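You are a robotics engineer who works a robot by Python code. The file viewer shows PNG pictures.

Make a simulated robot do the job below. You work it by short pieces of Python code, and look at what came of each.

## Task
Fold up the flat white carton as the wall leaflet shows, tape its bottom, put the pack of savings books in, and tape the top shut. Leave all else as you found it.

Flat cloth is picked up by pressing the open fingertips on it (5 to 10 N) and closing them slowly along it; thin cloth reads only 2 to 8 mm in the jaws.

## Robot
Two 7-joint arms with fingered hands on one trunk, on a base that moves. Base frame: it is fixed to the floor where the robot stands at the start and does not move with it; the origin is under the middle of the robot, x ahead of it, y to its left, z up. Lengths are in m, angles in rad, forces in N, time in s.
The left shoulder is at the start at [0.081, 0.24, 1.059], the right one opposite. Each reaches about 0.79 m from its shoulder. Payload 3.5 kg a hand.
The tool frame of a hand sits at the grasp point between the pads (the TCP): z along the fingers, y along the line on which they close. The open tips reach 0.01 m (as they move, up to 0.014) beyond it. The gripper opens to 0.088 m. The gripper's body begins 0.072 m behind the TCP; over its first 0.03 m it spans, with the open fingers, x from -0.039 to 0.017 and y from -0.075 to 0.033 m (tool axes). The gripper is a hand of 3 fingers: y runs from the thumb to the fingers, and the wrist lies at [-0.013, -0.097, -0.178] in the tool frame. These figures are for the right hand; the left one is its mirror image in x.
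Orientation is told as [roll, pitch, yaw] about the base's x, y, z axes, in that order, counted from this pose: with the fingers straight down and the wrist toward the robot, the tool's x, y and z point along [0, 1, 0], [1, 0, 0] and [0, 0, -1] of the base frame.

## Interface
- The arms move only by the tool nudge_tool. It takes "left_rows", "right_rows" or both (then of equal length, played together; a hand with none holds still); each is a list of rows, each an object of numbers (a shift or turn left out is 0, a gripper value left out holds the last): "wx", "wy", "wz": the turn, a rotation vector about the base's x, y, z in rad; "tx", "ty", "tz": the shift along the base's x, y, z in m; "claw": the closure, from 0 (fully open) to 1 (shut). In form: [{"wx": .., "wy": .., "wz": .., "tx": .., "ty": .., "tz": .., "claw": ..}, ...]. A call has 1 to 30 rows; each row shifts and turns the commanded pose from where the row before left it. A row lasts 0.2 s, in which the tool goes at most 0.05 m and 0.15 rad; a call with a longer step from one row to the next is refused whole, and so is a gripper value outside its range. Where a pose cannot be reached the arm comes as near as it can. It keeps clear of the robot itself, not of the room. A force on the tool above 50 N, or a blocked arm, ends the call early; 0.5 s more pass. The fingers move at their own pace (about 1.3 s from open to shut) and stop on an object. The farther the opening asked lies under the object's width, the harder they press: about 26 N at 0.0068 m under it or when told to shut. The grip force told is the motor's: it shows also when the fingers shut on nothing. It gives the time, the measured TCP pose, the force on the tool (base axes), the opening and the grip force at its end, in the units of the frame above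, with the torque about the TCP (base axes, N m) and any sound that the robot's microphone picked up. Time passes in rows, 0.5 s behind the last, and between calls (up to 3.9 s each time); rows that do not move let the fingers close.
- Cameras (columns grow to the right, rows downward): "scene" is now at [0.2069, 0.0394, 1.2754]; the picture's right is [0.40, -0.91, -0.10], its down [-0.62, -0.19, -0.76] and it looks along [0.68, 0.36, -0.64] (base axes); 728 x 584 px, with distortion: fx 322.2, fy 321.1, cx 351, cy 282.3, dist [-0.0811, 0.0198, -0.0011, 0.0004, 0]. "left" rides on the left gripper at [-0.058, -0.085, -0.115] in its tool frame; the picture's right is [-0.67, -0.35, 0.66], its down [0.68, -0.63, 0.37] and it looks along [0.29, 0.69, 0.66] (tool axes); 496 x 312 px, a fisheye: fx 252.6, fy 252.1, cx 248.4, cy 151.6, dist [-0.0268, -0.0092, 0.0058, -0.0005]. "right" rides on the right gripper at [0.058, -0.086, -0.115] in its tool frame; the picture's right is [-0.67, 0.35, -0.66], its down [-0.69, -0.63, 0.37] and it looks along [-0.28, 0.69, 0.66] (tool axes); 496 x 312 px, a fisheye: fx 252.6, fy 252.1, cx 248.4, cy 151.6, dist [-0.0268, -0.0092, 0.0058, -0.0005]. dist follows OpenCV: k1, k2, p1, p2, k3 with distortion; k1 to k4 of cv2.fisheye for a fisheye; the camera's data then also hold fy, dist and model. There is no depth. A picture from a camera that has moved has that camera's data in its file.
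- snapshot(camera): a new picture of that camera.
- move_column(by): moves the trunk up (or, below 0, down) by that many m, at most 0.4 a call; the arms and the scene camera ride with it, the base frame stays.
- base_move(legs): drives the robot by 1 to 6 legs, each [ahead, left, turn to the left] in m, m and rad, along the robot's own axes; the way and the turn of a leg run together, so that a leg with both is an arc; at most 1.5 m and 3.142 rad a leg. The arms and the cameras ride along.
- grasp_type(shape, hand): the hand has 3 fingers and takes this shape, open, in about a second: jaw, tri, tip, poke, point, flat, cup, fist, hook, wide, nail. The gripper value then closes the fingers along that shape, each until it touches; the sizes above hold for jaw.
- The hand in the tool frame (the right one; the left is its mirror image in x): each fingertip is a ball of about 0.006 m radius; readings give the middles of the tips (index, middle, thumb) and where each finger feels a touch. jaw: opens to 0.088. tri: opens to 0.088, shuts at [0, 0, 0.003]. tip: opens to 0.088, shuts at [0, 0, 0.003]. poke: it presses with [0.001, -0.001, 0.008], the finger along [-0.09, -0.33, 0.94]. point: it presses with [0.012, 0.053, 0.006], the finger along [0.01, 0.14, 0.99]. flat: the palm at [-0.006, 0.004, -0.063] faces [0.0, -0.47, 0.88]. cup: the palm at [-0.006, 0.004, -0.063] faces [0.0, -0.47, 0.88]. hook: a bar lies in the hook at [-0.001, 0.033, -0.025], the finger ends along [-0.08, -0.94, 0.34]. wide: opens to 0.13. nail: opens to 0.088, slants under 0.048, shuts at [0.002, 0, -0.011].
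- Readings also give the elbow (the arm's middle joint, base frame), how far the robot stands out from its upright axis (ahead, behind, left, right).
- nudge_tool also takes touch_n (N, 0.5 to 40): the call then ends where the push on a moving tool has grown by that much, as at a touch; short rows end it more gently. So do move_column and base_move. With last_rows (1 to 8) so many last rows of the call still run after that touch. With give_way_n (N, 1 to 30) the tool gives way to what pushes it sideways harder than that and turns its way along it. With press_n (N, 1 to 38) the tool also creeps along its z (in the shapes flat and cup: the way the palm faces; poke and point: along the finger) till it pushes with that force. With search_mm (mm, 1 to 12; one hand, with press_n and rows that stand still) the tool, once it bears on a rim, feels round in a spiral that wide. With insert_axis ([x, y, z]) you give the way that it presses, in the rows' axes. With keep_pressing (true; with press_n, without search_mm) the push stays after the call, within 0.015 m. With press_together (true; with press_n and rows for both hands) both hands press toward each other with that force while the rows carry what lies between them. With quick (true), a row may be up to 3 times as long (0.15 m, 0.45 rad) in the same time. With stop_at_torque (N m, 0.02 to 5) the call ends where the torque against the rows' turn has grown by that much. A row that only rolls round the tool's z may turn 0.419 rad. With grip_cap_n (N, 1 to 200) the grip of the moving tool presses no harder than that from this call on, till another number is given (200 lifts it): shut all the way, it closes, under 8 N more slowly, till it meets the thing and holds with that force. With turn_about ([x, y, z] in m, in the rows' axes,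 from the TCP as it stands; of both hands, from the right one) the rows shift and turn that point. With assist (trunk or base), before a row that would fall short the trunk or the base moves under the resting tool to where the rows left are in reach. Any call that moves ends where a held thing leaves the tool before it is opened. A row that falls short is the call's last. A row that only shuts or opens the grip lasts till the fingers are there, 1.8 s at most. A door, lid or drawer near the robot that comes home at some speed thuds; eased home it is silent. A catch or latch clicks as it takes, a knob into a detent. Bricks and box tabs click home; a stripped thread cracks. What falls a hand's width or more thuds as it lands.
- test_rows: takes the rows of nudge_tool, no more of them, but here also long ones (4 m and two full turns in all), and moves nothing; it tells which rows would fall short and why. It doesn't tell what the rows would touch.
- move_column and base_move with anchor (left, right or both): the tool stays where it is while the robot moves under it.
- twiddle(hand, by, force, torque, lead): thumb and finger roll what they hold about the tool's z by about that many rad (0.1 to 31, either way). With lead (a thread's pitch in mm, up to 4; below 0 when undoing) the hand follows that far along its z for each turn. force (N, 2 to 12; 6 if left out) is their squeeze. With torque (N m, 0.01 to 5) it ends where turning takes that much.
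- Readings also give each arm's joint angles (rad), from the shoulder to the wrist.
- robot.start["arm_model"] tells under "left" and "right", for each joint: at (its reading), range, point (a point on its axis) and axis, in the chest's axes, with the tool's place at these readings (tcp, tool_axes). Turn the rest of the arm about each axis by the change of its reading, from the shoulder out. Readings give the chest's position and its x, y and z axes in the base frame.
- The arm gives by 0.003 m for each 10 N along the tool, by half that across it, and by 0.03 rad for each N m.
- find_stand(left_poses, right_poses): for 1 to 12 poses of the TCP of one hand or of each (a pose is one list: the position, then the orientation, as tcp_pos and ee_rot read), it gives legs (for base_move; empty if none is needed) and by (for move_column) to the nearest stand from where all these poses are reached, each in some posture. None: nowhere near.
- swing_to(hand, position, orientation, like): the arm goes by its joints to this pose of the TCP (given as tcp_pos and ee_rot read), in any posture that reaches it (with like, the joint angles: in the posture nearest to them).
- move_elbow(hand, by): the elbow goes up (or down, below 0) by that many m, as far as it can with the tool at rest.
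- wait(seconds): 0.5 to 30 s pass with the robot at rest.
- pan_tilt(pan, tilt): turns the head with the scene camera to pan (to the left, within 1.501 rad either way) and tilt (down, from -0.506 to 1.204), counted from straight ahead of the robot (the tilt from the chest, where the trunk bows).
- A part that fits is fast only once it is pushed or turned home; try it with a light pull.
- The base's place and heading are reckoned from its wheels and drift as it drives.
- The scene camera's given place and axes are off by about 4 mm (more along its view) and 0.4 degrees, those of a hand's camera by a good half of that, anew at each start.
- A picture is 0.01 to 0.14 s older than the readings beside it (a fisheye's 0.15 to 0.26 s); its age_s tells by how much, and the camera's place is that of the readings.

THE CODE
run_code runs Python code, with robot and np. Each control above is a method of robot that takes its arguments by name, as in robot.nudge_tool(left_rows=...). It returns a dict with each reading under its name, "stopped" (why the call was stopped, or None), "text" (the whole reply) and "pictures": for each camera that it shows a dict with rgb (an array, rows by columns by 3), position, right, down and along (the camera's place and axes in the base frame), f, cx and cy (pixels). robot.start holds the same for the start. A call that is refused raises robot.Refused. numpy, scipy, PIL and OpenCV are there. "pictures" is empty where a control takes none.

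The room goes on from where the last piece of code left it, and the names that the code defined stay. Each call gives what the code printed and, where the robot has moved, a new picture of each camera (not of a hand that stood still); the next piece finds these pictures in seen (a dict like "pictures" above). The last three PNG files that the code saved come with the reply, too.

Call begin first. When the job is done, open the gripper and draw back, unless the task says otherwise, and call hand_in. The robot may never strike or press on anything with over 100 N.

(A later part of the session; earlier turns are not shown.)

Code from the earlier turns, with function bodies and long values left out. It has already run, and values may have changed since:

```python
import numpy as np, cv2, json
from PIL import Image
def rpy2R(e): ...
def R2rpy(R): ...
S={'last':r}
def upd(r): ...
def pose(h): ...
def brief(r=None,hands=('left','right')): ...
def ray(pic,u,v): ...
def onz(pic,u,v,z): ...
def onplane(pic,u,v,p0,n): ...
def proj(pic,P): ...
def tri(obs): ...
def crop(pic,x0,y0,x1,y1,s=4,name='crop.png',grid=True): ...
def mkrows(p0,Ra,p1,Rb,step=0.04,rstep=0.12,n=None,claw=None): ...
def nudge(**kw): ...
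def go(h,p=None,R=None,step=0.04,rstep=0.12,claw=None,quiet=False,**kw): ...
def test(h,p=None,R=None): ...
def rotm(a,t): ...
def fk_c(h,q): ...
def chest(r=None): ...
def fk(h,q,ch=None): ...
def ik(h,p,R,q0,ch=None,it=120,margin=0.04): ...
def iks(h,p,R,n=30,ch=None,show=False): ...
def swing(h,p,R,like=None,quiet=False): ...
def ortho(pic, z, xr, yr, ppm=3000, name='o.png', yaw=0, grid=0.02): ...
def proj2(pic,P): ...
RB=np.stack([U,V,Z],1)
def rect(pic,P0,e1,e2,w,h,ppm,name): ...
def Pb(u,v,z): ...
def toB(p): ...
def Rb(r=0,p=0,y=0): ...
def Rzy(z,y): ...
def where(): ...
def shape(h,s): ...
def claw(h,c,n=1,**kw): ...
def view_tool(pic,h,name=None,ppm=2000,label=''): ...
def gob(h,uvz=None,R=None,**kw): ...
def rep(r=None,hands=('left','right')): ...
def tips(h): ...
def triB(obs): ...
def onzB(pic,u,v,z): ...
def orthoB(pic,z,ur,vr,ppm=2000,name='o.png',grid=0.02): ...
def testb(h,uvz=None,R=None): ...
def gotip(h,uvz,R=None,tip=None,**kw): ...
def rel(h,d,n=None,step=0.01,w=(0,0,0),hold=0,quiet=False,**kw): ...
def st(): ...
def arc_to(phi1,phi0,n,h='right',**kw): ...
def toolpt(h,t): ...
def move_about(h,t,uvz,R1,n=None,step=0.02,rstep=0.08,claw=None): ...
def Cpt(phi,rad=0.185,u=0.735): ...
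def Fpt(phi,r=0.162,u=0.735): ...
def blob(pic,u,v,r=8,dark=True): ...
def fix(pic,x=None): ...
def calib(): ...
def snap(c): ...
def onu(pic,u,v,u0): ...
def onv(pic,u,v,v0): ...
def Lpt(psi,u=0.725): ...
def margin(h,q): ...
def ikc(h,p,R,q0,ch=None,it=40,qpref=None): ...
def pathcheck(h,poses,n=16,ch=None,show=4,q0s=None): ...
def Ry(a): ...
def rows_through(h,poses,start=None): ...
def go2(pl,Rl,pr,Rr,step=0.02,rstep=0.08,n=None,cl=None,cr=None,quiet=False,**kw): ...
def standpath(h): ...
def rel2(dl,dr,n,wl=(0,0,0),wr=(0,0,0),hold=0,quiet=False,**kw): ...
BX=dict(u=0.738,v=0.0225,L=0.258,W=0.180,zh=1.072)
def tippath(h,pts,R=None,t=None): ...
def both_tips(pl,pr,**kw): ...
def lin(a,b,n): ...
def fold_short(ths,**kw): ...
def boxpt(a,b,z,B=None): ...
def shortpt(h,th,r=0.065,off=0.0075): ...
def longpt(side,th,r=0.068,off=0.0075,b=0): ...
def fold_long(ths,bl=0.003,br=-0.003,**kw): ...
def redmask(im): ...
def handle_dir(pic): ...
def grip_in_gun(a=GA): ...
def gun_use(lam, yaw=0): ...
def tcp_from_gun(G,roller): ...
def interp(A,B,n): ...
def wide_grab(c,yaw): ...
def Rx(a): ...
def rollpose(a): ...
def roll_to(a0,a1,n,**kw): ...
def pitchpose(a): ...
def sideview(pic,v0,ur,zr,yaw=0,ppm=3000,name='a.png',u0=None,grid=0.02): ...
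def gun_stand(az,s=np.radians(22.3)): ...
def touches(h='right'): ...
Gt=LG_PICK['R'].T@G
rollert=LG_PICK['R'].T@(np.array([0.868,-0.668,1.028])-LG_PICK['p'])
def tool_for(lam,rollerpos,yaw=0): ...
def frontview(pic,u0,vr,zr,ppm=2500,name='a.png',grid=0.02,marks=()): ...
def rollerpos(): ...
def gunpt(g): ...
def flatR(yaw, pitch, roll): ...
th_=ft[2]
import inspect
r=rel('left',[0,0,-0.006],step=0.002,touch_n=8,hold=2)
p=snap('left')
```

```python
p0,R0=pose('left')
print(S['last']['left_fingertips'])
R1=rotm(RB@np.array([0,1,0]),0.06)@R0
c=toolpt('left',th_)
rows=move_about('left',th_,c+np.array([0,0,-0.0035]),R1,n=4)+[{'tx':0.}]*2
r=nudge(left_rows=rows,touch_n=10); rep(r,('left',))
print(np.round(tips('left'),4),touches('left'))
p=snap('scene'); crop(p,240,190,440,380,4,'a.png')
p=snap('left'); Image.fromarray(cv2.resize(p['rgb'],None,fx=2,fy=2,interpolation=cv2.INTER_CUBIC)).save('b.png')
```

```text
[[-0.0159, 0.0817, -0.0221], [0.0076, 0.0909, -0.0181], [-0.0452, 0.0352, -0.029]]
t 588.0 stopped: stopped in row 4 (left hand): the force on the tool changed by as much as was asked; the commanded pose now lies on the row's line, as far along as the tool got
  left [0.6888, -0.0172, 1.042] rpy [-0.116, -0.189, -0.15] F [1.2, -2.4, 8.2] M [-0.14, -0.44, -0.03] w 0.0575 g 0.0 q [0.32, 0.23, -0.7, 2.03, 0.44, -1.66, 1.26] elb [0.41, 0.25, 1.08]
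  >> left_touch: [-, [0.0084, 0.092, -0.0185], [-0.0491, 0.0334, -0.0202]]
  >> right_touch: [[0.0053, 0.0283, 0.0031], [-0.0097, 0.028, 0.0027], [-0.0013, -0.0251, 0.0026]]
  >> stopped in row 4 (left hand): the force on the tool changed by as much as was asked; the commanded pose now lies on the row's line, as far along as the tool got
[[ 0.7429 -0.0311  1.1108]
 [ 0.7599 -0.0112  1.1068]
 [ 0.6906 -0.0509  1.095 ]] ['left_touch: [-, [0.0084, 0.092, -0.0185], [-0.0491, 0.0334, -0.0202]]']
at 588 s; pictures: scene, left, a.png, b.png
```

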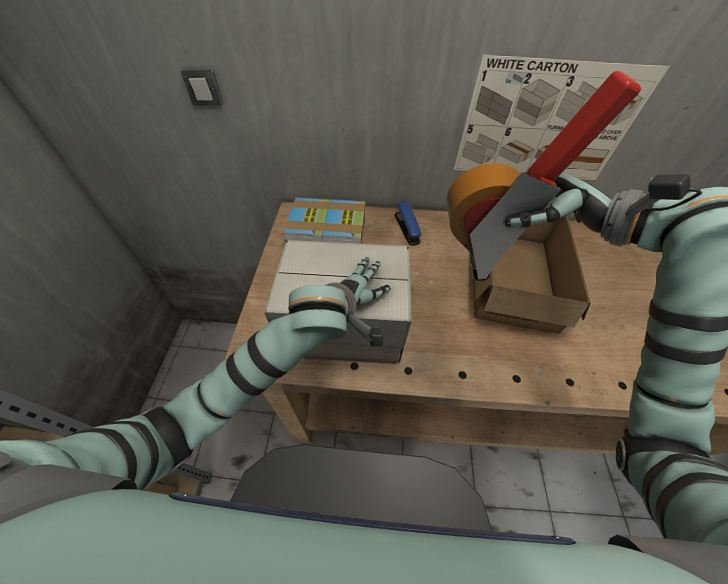

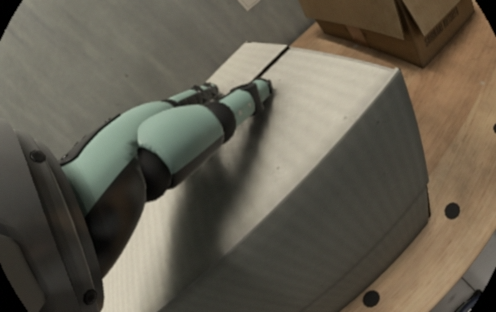

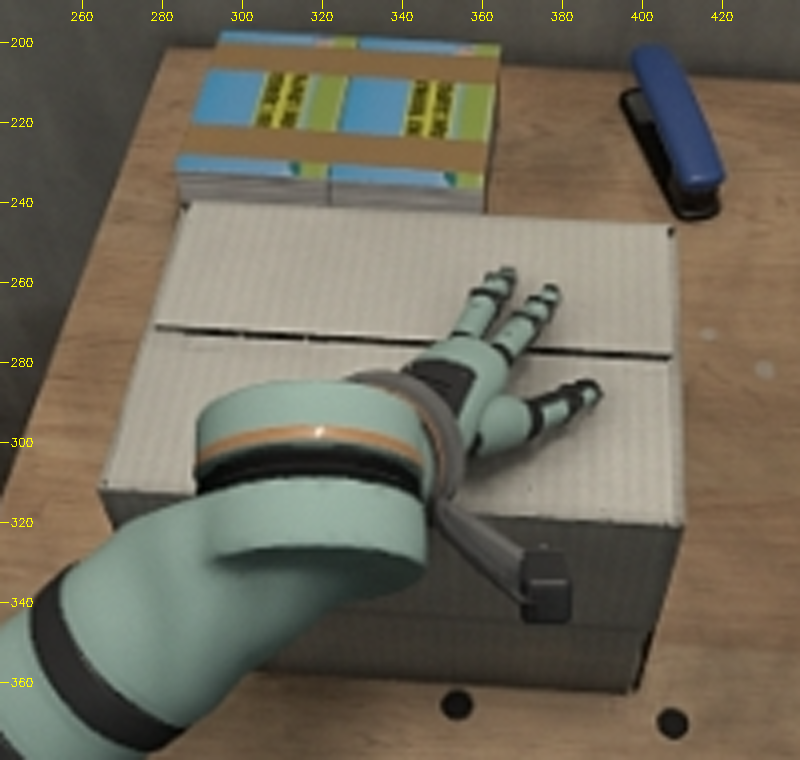

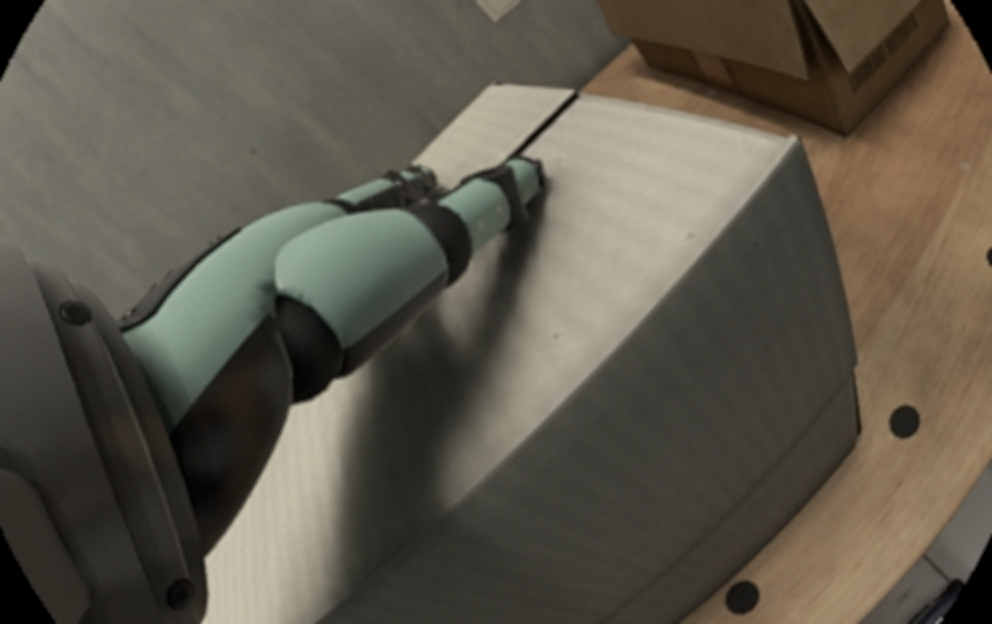

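```python
R0=np.array([[0,1,0],[1,0,0],[0,0,-1.]])
# list of non-function globals the helpers depend on
import types
used=set()
for k,f in list(globals().items()):
    if isinstance(f,types.FunctionType) and f.__globals__ is globals():
        def names(co):
            s=set(co.co_names)
            for c_ in co.co_consts:
                if isinstance(c_,types.CodeType): s|=names(c_)
            return s
        used|=names(f.__code__)
PROT=sorted(n for n in used if n in globals() and not isinstance(globals()[n],(types.FunctionType,types.ModuleType,type)))
print(PROT)
r=upd(robot.wait(seconds=0.5)); rep(r,('left',)); print(np.round(tips('left'),4))
```

```text
['AMn', 'BX', 'CAL', 'GP', 'Gt', 'R0', 'R1', 'RB', 'RD', 'RH', 'Rad', 'RsL', 'RsR', 'S', 'T', 'TH', 'TP', 'U', 'V', 'Z', 'ax', 'cen', 'cor', 'fP', 'lat', 'nP', 'p1', 'pH', 'piv', 'rng', 'robot', 'rollert']
t 588.9 stopped: None
  left [0.6886, -0.0172, 1.0419] rpy [-0.116, -0.189, -0.15] F [0.0, -1.4, 8.1] M [-0.07, -0.44, -0.12] w 0.0598 g 0.0 q [0.32, 0.23, -0.7, 2.03, 0.43, -1.66, 1.26] elb [0.41, 0.25, 1.08]
  >> left_mean force: [0.67, -1.92, 8.09]
  >> left_touch: [-, [0.0094, 0.0908, -0.0154], [-0.0496, 0.0334, -0.0203]]
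  >> right_mean force: [-0.15, 0.14, -4.0]
  >> right_touch: [[0.005, 0.0283, 0.0032], [-0.0099, 0.0283, 0.0034], [-0.0026, -0.0266, 0.0029]]
[[ 0.7628 -0.0416  1.0837]
 [ 0.7761 -0.0201  1.0772]
 [ 0.7085 -0.0623  1.0808]]
at 589 s; pictures: scene
```

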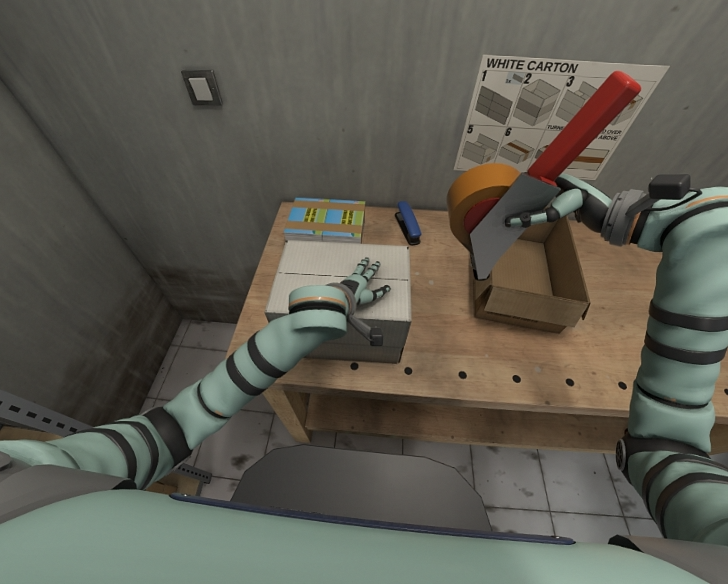

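```python
for k,f in list(globals().items()):
    if isinstance(f,types.FunctionType) and f.__globals__ is globals():
        s=set(f.__code__.co_names)
        for c_ in f.__code__.co_consts:
            if isinstance(c_,types.CodeType): s|=set(c_.co_names)
        hit=s&{'R1','p1','T','cen','cor','rng','piv','ax','lat','pH','RH','Rad'}
        if hit: print(k,hit)
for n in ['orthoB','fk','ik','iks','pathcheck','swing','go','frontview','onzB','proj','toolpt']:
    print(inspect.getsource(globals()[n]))
pic=snap('scene')
orthoB(pic,1.0725,(0.60,0.88),(-0.16,0.22),2400,'a.png')
print('wrist',toolpt('left',[0.013,-0.097,-0.178]))
```

```text
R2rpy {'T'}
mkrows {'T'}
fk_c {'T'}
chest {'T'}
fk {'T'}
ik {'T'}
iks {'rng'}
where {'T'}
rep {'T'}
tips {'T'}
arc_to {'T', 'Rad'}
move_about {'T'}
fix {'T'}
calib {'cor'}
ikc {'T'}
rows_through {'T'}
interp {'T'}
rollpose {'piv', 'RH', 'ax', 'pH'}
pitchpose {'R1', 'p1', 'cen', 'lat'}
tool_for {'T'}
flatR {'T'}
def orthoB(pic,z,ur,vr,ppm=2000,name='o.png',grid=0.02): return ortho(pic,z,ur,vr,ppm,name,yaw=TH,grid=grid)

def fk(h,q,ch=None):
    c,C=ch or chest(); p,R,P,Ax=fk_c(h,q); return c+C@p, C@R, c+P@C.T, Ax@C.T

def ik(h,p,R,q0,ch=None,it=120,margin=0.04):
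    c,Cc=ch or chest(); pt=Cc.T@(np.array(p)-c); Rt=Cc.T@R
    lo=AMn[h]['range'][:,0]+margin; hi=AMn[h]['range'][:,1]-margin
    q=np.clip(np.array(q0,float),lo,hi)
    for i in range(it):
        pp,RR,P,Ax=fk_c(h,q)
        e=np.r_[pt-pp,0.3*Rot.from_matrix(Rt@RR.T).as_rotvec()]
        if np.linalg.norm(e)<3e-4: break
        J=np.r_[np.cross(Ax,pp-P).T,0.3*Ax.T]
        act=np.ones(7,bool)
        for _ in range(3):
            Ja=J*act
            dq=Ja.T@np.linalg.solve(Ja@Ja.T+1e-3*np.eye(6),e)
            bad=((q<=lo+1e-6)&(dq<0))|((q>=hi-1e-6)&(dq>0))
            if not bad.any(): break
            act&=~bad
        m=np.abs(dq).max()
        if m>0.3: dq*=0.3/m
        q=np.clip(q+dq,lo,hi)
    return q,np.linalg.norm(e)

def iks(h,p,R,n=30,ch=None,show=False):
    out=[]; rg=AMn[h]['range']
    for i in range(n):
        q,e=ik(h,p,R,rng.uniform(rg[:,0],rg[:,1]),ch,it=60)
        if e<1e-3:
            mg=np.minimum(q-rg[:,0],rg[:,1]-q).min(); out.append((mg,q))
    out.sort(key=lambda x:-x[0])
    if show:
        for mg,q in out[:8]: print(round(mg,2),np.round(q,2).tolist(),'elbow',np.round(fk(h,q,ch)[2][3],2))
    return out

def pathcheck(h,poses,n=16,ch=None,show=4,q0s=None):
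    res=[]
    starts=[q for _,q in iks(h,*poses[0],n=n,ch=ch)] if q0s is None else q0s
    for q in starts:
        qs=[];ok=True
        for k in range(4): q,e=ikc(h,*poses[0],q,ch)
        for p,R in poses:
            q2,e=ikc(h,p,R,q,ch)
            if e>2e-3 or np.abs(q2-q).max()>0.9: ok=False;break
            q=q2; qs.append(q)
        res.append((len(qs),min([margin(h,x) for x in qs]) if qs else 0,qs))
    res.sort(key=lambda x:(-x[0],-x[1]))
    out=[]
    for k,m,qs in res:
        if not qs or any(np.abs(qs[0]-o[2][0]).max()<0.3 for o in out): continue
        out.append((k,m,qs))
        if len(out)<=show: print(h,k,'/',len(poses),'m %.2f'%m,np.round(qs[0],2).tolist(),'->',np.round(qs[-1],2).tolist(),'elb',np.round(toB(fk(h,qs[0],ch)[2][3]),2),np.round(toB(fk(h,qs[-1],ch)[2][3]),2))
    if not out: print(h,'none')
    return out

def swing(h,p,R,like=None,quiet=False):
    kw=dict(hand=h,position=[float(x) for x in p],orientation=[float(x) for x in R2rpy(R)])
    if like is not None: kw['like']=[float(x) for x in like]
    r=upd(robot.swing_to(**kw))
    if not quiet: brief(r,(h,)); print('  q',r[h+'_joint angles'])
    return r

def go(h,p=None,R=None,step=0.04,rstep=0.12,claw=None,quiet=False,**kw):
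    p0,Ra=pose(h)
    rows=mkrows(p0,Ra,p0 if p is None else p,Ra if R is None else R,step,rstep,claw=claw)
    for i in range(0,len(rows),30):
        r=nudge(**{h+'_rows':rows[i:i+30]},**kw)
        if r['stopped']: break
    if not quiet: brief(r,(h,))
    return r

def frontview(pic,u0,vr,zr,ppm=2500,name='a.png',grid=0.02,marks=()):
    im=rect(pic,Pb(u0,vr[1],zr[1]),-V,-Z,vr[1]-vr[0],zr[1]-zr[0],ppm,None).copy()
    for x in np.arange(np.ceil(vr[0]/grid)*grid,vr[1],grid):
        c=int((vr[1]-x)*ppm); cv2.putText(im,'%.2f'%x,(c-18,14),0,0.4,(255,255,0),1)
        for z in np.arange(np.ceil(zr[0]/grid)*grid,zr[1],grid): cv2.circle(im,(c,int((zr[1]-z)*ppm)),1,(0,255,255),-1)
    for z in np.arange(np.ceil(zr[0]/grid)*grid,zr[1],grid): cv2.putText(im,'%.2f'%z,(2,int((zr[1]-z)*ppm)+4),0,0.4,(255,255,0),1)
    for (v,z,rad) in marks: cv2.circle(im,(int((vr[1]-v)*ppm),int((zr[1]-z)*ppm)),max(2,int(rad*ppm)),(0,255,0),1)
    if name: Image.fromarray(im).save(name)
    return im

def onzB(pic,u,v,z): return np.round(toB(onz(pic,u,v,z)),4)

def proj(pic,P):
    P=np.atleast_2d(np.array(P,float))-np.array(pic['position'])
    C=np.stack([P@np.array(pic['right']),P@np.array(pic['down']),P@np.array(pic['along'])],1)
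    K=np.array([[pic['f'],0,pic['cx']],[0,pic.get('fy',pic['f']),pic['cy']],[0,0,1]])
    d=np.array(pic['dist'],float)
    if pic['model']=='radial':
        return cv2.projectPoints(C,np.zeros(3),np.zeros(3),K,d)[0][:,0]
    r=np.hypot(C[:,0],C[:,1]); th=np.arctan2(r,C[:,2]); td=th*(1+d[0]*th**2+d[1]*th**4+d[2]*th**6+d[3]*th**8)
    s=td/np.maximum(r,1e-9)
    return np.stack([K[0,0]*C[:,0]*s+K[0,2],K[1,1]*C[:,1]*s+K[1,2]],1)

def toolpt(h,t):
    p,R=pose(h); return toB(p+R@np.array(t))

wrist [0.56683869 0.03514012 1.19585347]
at 589 s; pictures: a.png
```

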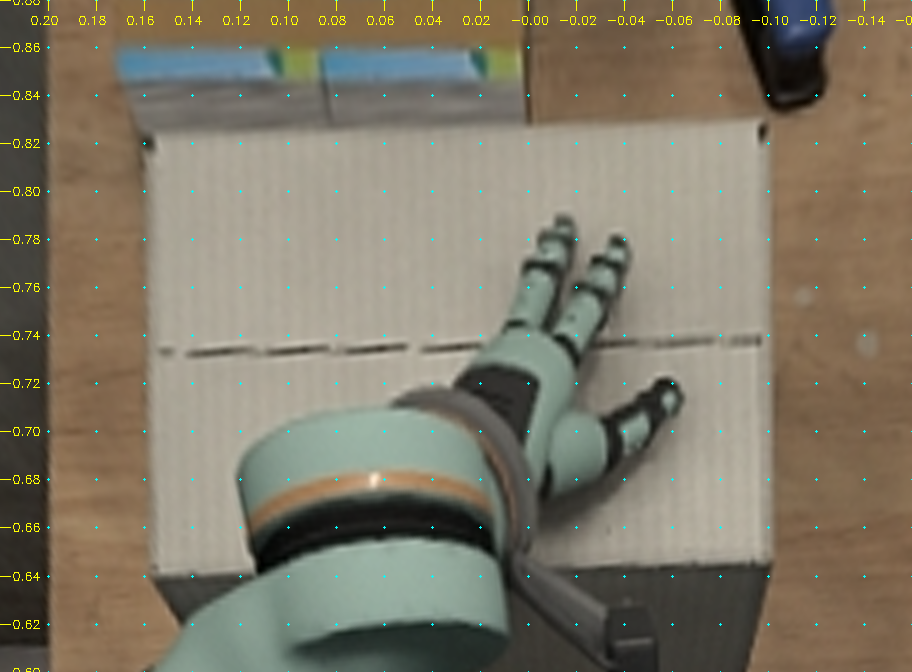

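```python
BX.update(u=0.7352,v=0.028)
def segd(a0,a1,b0,b1):
    s=np.linspace(0,1,25)[:,None]; A_=a0+(a1-a0)*s; B_=b0+(b1-b0)*s
    return np.linalg.norm(A_[:,None]-B_[None],axis=2).min()
def armpts(h,q):
    p_,R_,P_,Ax_=fk(h,q); return dict(sh=toB(P_[1]),el=toB(P_[3]),wr=toB(P_[5]),w7=toB(P_[6]),tcp=toB(p_),palm=toB(p_+R_@np.array([0,-0.03,-0.09])),cam=toB(p_+R_@np.array([0.058 if h=='right' else -0.058,-0.086,-0.115])))
aL=armpts('left',np.array(S['last']['left_joint angles']))
print({k:np.round(v,3).tolist() for k,v in aL.items()})
qq=np.array(S['last']['right_joint angles'])
for lam_,rp_ in [(25,(0.735,-0.08,1.2)),(15,(0.733,0.1,1.17)),(5,(0.733,0.19,1.15)),(5,(0.733,0.19,1.02)),(5,(0.733,0.169,1.02)),(15,(0.733,0.169,1.07)),(22,(0.733,0.157,1.085)),(30,(0.734,0.10,1.085)),(40,(0.735,0.05,1.085))]:
    pp,RR=tool_for(lam_,rp_,0.02)
    for k in range(3): qq,e=ikc('right',pp,RR,qq)
    aR=armpts('right',qq)
    print(lam_,rp_,'e%.4f'%e,np.round(qq,2).tolist(),'tcp',np.round(aR['tcp'],3),'wr',np.round(aR['wr'],3),'el',np.round(aR['el'],3))
    print('    fore-fore %.3f  Rfore-Lhand %.3f Rhand-Lfore %.3f hand-hand %.3f'%(segd(aR['el'],aR['wr'],aL['el'],aL['wr']),segd(aR['el'],aR['wr'],aL['wr'],aL['palm']),segd(aR['wr'],aR['palm'],aL['el'],aL['wr']),segd(aR['wr'],aR['palm'],aL['wr'],aL['palm'])))
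```

```text
{'sh': [0.288, 0.199, 1.357], 'el': [0.404, 0.244, 1.082], 'wr': [0.564, 0.034, 1.197], 'w7': [0.604, 0.023, 1.16], 'tcp': [0.686, -0.018, 1.044], 'palm': [0.642, -0.0, 1.126], 'cam': [0.573, -0.045, 1.146]}
25 (0.735, -0.08, 1.2) e0.0001 [0.66, 0.42, -0.08, 2.08, 1.46, -1.54, 1.7] tcp [ 0.734 -0.099  1.329] wr [ 0.641 -0.27   1.386] el [ 0.5   -0.376  1.159]
    fore-fore 0.359  Rfore-Lhand 0.356 Rhand-Lfore 0.309 hand-hand 0.303
15 (0.733, 0.1, 1.17) e0.0000 [0.97, 0.15, -0.57, 1.81, 0.97, -1.49, 1.97] tcp [0.732 0.103 1.301] wr [ 0.638 -0.055  1.386] el [ 0.556 -0.263  1.205]
    fore-fore 0.209  Rfore-Lhand 0.209 Rhand-Lfore 0.205 hand-hand 0.205
5 (0.733, 0.19, 1.15) e0.0001 [1.3, -0.01, -0.83, 1.4, 0.92, -1.38, 2.1] tcp [0.731 0.216 1.278] wr [0.638 0.074 1.389] el [ 0.577 -0.186  1.284]
    fore-fore 0.170  Rfore-Lhand 0.170 Rhand-Lfore 0.209 hand-hand 0.209
5 (0.733, 0.19, 1.02) e0.0001 [1.11, -0.02, -1.03, 1.32, 0.65, -1.08, 2.08] tcp [0.731 0.216 1.148] wr [0.637 0.074 1.259] el [ 0.556 -0.199  1.225]
    fore-fore 0.081  Rfore-Lhand 0.080 Rhand-Lfore 0.104 hand-hand 0.104
5 (0.733, 0.169, 1.02) e0.0000 [1.07, 0.05, -1.03, 1.41, 0.67, -1.11, 2.08] tcp [0.731 0.195 1.148] wr [0.638 0.053 1.259] el [ 0.557 -0.219  1.218]
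    fore-fore 0.086  Rfore-Lhand 0.085 Rhand-Lfore 0.098 hand-hand 0.098
15 (0.733, 0.169, 1.07) e0.0002 [1.01, 0.13, -0.92, 1.58, 0.67, -1.07, 2.09] tcp [0.732 0.172 1.201] wr [0.638 0.014 1.286] el [ 0.556 -0.25   1.207]
    fore-fore 0.115  Rfore-Lhand 0.114 Rhand-Lfore 0.118 hand-hand 0.118
22 (0.733, 0.157, 1.085) e0.0001 [0.9, 0.19, -0.85, 1.69, 0.65, -0.99, 2.04] tcp [0.732 0.144 1.215] wr [ 0.639 -0.024  1.281] el [ 0.542 -0.276  1.184]
    fore-fore 0.126  Rfore-Lhand 0.125 Rhand-Lfore 0.125 hand-hand 0.122
30 (0.734, 0.1, 1.085) e0.0001 [0.72, 0.37, -0.76, 1.85, 0.71, -0.81, 1.92] tcp [0.733 0.069 1.212] wr [ 0.64  -0.106  1.254] el [ 0.51  -0.343  1.156]
    fore-fore 0.170  Rfore-Lhand 0.158 Rhand-Lfore 0.152 hand-hand 0.128
40 (0.735, 0.05, 1.085) e0.0002 [0.57, 0.55, -0.71, 1.9, 0.82, -0.48, 1.74] tcp [ 0.735 -0.002  1.205] wr [ 0.642 -0.182  1.216] el [ 0.473 -0.404  1.148]
    fore-fore 0.231  Rfore-Lhand 0.203 Rhand-Lfore 0.192 hand-hand 0.145
at 589 s; pictures: none, as the robot has not moved
```

```python
Rt_=Rb(-0.27,-0.37,-0.145)
ftl=np.array([[-0.0161, 0.0812, -0.0214], [0.0078, 0.0899, -0.0165], [-0.0446, 0.0338, -0.0294]])
cth=toolpt('left',ftl[2]); print('nominal now',np.round([toolpt('left',f) for f in ftl],4))
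tgt=np.array([cth[0]+0.002,cth[1],1.0775])
print('nominal then',np.round([tgt+RB.T@Rt_@(f-ftl[2]) for f in ftl],4), 'wrist',tgt+RB.T@Rt_@(np.array([0.013,-0.097,-0.178])-ftl[2]))
rows=move_about('left',ftl[2],tgt,Rt_,n=12)+[{'tx':0.}]*2
r=nudge(left_rows=rows,touch_n=12); rep(r,('left',))
print(np.round(tips('left'),4))
pic=snap('scene'); orthoB(pic,1.0725,(0.60,0.88),(-0.16,0.22),2400,'a.png')
```

```text
nominal now [[ 0.7611 -0.0418  1.0799]
 [ 0.7745 -0.0204  1.074 ]
 [ 0.7089 -0.0616  1.082 ]]
nominal then [[ 0.7638 -0.0437  1.0804]
 [ 0.7789 -0.024   1.0732]
 [ 0.7109 -0.0616  1.0775]] wrist [0.55825936 0.0568605  1.1494012 ]
t 592.2 stopped: None
  left [0.7003, -0.022, 1.03] rpy [-0.272, -0.375, -0.138] F [1.2, 1.6, 13.2] M [-0.3, -0.58, 0.22] w 0.06 g 0.0 q [0.26, 0.34, -0.75, 1.99, 0.19, -1.19, 1.26] elb [0.38, 0.28, 1.08]
  >> left_mean force: [0.39, 1.15, 13.07]
  >> left_touch: [-, [0.0098, 0.0897, -0.0151], [-0.0479, 0.0335, -0.0218]]
  >> right_mean force: [-0.18, -0.45, -3.96]
  >> right_touch: [[0.0055, 0.0278, 0.0029], [-0.0096, 0.0274, 0.0028], [-0.0014, -0.0266, 0.0028]]
[[ 0.7658 -0.04    1.0869]
 [ 0.7802 -0.0198  1.0781]
 [ 0.7124 -0.0596  1.0794]]
at 592 s; pictures: scene, left, a.png
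```

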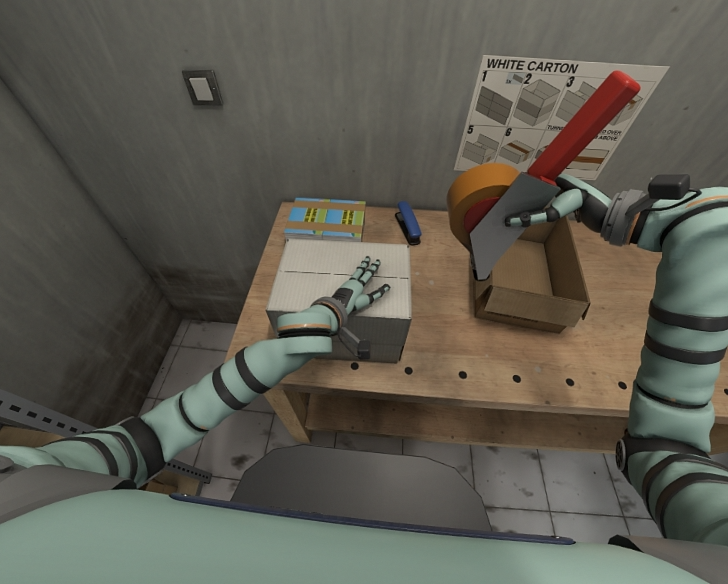

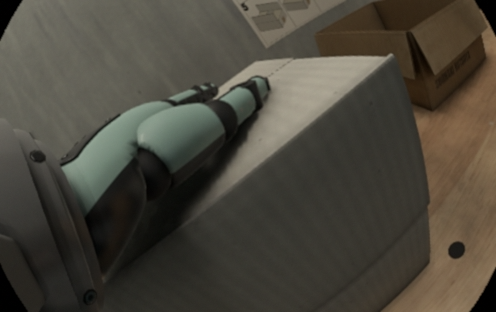

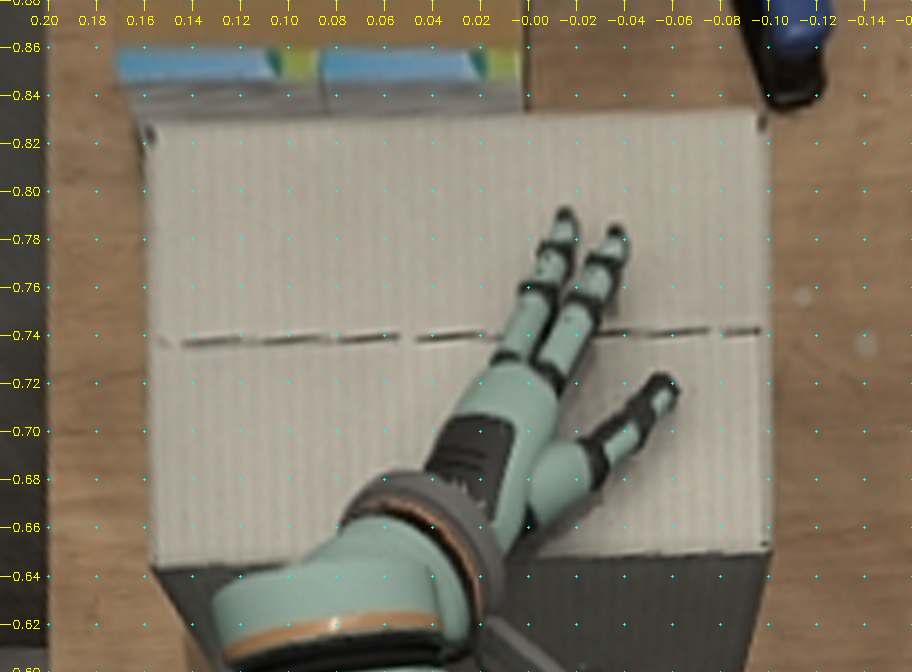

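```python
BX.update(u=0.7392,v=0.028)
YAW=0.021
def seam_u(v): return BX['u']-np.tan(YAW)*(v-BX['v'])
print('roller now',rollerpos())
way=[(25,(0.735,-0.12,1.2)),(20,(0.735,0.0,1.2)),(12,(0.7365,0.12,1.18)),(5,(0.7355,0.20,1.15))]
ps=[pose('right')]+[tool_for(l_,p_,YAW) for l_,p_ in way]
allp=[]
for a_,b_ in zip(ps[:-1],ps[1:]): allp+=interp(a_,b_,6)[-6:]
print(len(allp))
rows=rows_through('right',allp)
print(robot.test_rows(right_rows=rows)['text'])
```

```text
roller now [ 0.7060419  -0.18879539  1.15981875]
24
every row is in reach
right fingertips at the last pose, as now bent (base frame): [[0.731, 0.323, 1.279], [0.733, 0.313, 1.268], [0.673, 0.31, 1.275]]
at 592 s; pictures: scene
```

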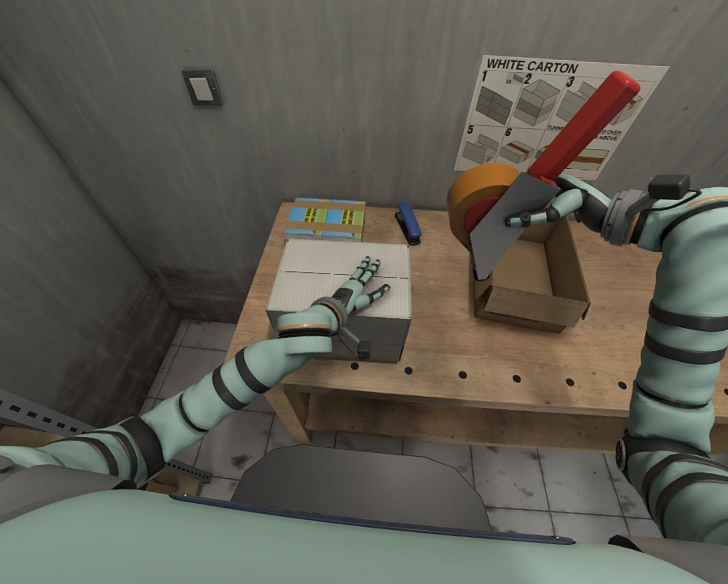

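```python
r=nudge(right_rows=rows); rep(r)
print('roller',rollerpos())
def big(c,name,s=2):
    pic_=snap(c); Image.fromarray(cv2.resize(pic_['rgb'],None,fx=s,fy=s,interpolation=cv2.INTER_CUBIC)).save(name); return pic_
pr=big('right','a.png')
```

```text
t 598.1 stopped: None
  left [0.7002, -0.0224, 1.0299] rpy [-0.276, -0.369, -0.147] F [-1.1, -2.0, 12.2] M [-0.3, -0.39, -0.1] w 0.0581 g 0.0 q [0.26, 0.34, -0.76, 1.99, 0.2, -1.18, 1.25] elb [0.39, 0.28, 1.08]
  right [0.7355, 0.228, 1.2796] rpy [0.826, -0.001, 0.022] F [0.2, -0.1, -4.6] M [-0.05, -0.03, -0.01] w 0.0412 g 26.0 q [1.41, 0.04, -0.95, 1.36, 0.97, -1.28, 2.17] elb [0.59, -0.19, 1.32]
  >> left_touch: [-, [0.0087, 0.0912, -0.0156], [-0.0471, 0.0352, -0.0233]]
  >> right_touch: [[0.0043, 0.0277, 0.0034], [-0.0106, 0.0275, 0.0029], [-0.0012, -0.0261, 0.0028]]
roller [0.73749507 0.20155581 1.15138525]
at 598 s; pictures: scene, right, a.png
```

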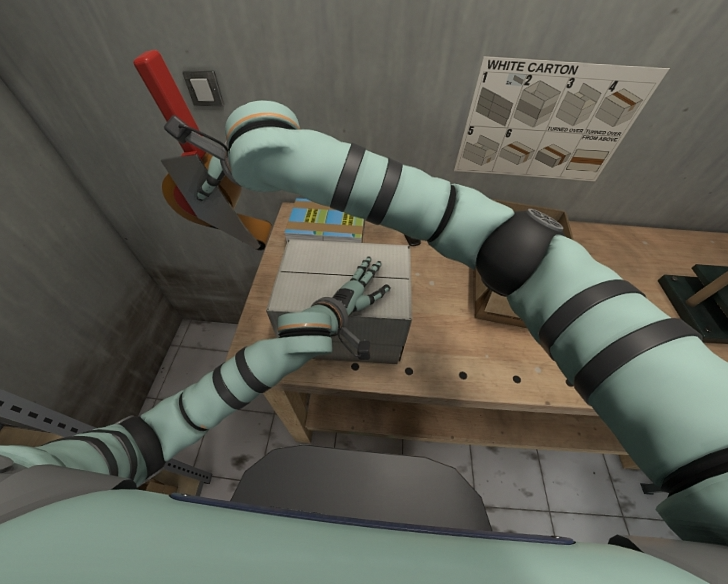

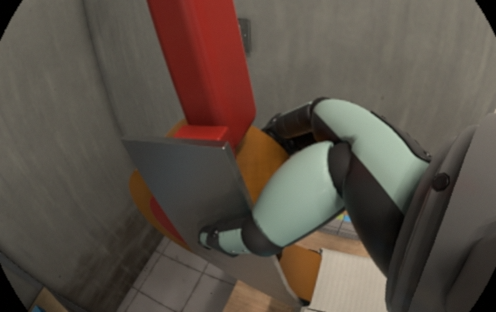

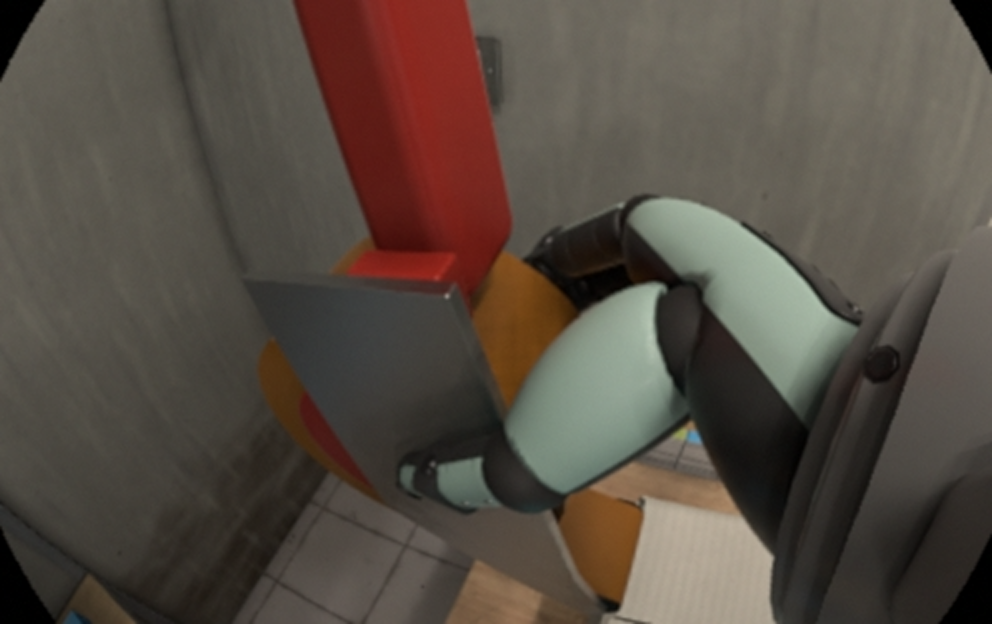

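```python
def gun_to(lam_,rp_,n=None,step=0.015,**kw):
    pp,RR=tool_for(lam_,rp_,YAW)
    rows_=move_about('right',rollert,np.array(rp_),RR,n=n,step=step)
    r_=nudge(right_rows=rows_+[{'tx':0.}]*kw.pop('hold',0),**kw); return r_
r=gun_to(5,(0.7355,0.195,1.075),touch_n=4); rep(r)
pr=big('right','a.png')
ps_=snap('scene'); crop(ps_,180,170,340,330,5,'b.png')
print('roller',rollerpos())
```

```text
t 601.5 stopped: None
  left [0.7, -0.0223, 1.0298] rpy [-0.274, -0.369, -0.145] F [-1.4, -1.7, 11.9] M [-0.23, -0.42, -0.02] w 0.0581 g 0.0 q [0.26, 0.34, -0.75, 1.99, 0.2, -1.19, 1.25] elb [0.39, 0.28, 1.08]
  right [0.7324, 0.2196, 1.2014] rpy [0.824, -0.001, 0.022] F [-0.0, 1.3, -4.1] M [-0.05, 0.04, -0.01] w 0.041 g 26.1 q [1.26, 0.04, -1.05, 1.39, 0.8, -1.17, 2.18] elb [0.58, -0.2, 1.27]
  >> left_touch: [-, [0.0096, 0.0905, -0.0165], [-0.0454, 0.0349, -0.0231]]
  >> right_touch: [[0.0056, 0.0289, 0.0025], [-0.0095, 0.0284, 0.0035], [0.0003, -0.0256, 0.0027]]
roller [0.73437426 0.19291345 1.07323846]
at 601 s; pictures: scene, right, a.png, b.png
```

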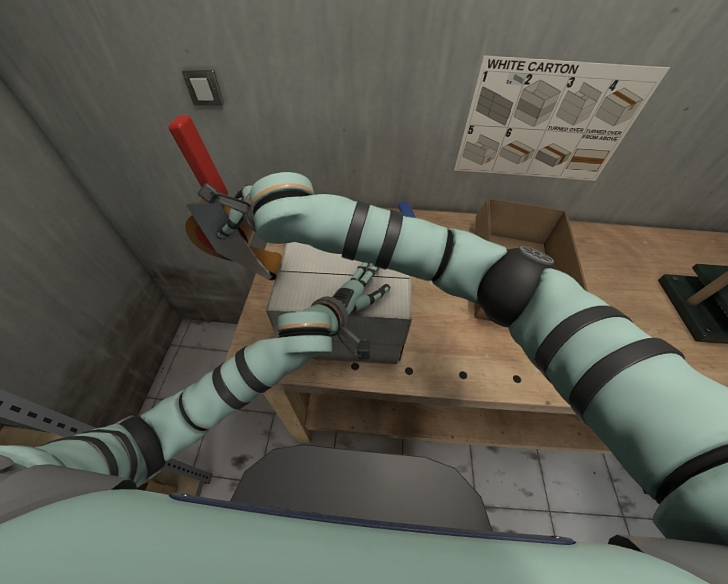

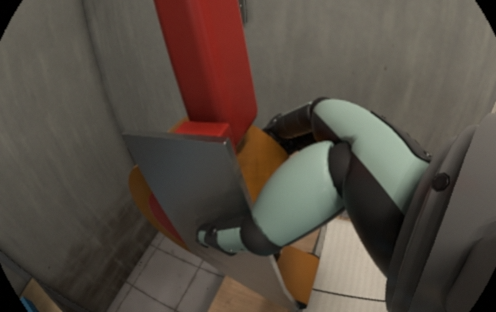

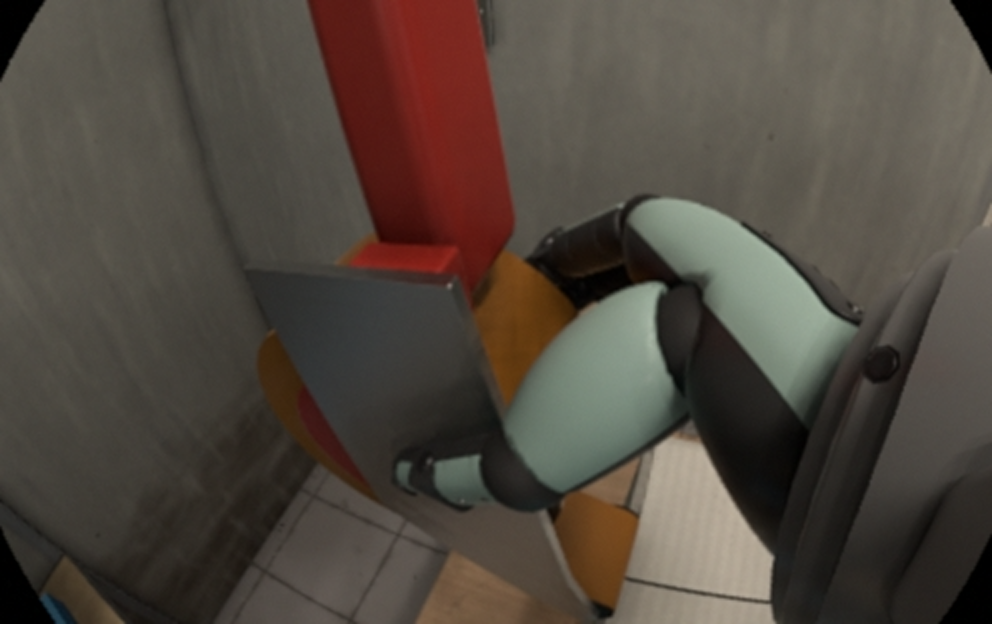

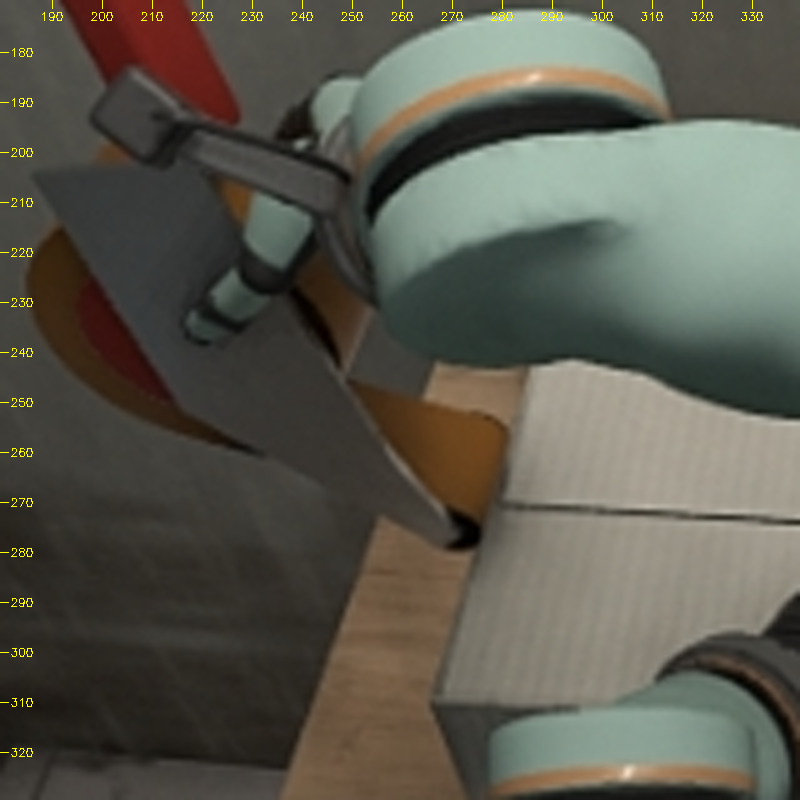

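```python
crop(pr,260,232,360,312,10,'a.png'); crop(ps_,240,235,310,295,14,'b.png')
for g in [(0,0,0),(0,0.012,0.024),(0,0.012,-0.024),(0,0,-0.028)]:
    P_=Pb(*gunpt(g)); print(g,np.round(gunpt(g),4),np.round(proj(pr,P_),1),np.round(proj(ps_,P_),1))
print('seam',onzB(pr,313,289,1.0725),onzB(pr,385,301,1.0725),onzB(ps_,280,271,1.0725))
```

```text
(0, 0, 0) [0.7344 0.1929 1.0732] [[273.  280.1]] [[260.2 270.3]]
(0, 0.012, 0.024) [0.7586 0.1814 1.0723] [[290.7 263.7]] [[269.1 261.9]]
(0, 0.012, -0.024) [0.7106 0.1805 1.0722] [[276.9 304.2]] [[263.3 280.4]]
(0, 0, -0.028) [0.7064 0.1923 1.0732] [[263.9 304.2]] [[256.6 281.3]]
seam [0.7367 0.1509 1.0725] [0.7382 0.0699 1.0725] [0.7369 0.1536 1.0725]
at 601 s; pictures: a.png, b.png
```

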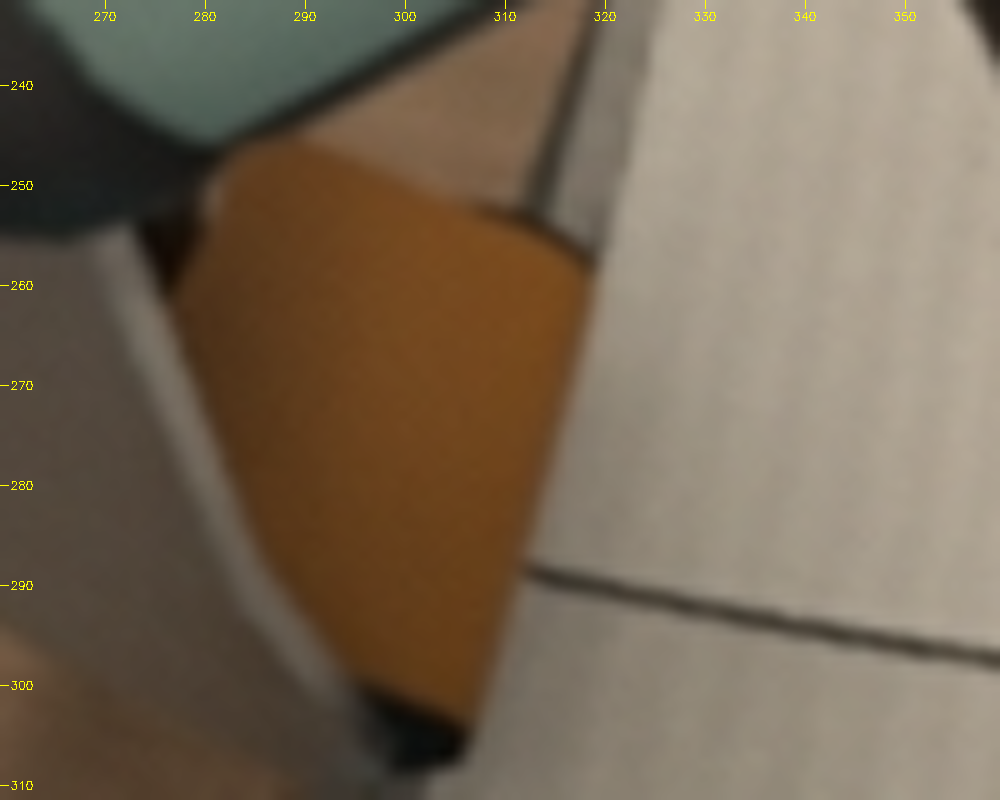

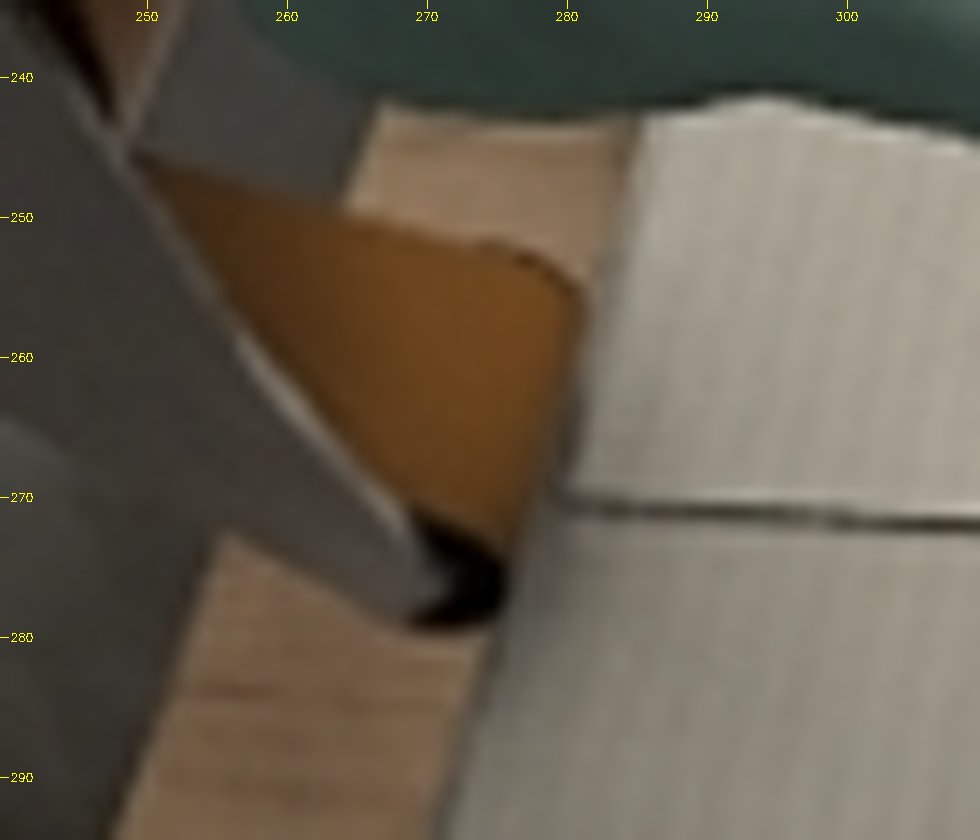

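```python
A1=triB([(pr,306.5,304.5),(ps_,275.7,274.5)]); A2=triB([(pr,319,258.5),(ps_,281.3,256)]); A3=triB([(pr,312,288.3),(ps_,279.5,270.6)])
print(A1,A2,A3)
for z in (1.072,1.08,1.09):
    print(z,onzB(pr,306.5,304.5,z),onzB(pr,319,258.5,z),onzB(ps_,275.7,274.5,z),onzB(ps_,281.3,256,z))
print(toB(pr['position']),toB(ps_['position']))
print(Gt,rollert)
```

```text
([0.714, 0.1537, 1.0889], [0.0002, 0.0002]) ([0.7659, 0.1551, 1.0854], [0.0008, 0.0008]) ([0.7352, 0.1529, 1.0765], [0.0007, 0.0007])
1.072 [0.7186 0.1525 1.072 ] [0.7733 0.1536 1.072 ] [0.7276 0.1601 1.072 ] [0.7772 0.1607 1.072 ]
1.08 [0.7163 0.1531 1.08  ] [0.7693 0.1542 1.08  ] [0.7212 0.157  1.08  ] [0.77   0.1576 1.08  ]
1.09 [0.7135 0.1539 1.09  ] [0.7643 0.1549 1.09  ] [0.7132 0.1531 1.09  ] [0.7609 0.1537 1.09  ]
[0.64804225 0.17276384 1.3228    ] [ 0.34347588 -0.0257063   1.55223967]
[[ 6.75030415e-01 -7.37789832e-01 -3.19767220e-04]
 [-1.28252119e-03 -1.60683612e-03  9.99997887e-01]
 [-7.37788787e-01 -6.75028578e-01 -2.03089435e-03]] [-0.11221342  0.00130208  0.06744232]
at 601 s; pictures: none, as the robot has not moved
```

```python
r=upd(robot.wait(seconds=1)); print(r['right_mean force'],r['right_moment'],r['left_mean force'])
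r=rel('right',[0,0.02,0.004],step=0.004,touch_n=3,hold=4)
pr=snap('right'); ps_=snap('scene')
crop(pr,260,232,360,312,10,'a.png'); crop(ps_,230,230,310,295,12,'b.png')
```

```text
[-0.05, 0.1, -4.18] [-0.06, 0.06, -0.02] [-0.42, -2.55, 11.82]
t 604.7 stopped: None
  right [0.7341, 0.24, 1.2046] rpy [0.826, -0.001, 0.022] F [-0.9, -0.6, -4.6] M [-0.05, 0.01, 0.0] w 0.041 g 25.4 q [1.3, -0.02, -1.04, 1.3, 0.8, -1.14, 2.17] elb [0.57, -0.18, 1.28]
  >> left_mean force: [-0.32, -2.64, 11.04]
  >> left_touch: [-, [0.009, 0.0911, -0.0161], [-0.0456, 0.0342, -0.0225]]
  >> right_mean force: [0.12, -0.27, -4.15]
  >> right_touch: [[0.0046, 0.0282, 0.0023], [-0.0091, 0.028, 0.0029], [-0.0008, -0.0261, 0.0037]]
  tip [0.7657 0.2467 1.2066]
at 605 s; pictures: scene, right, a.png, b.png
```

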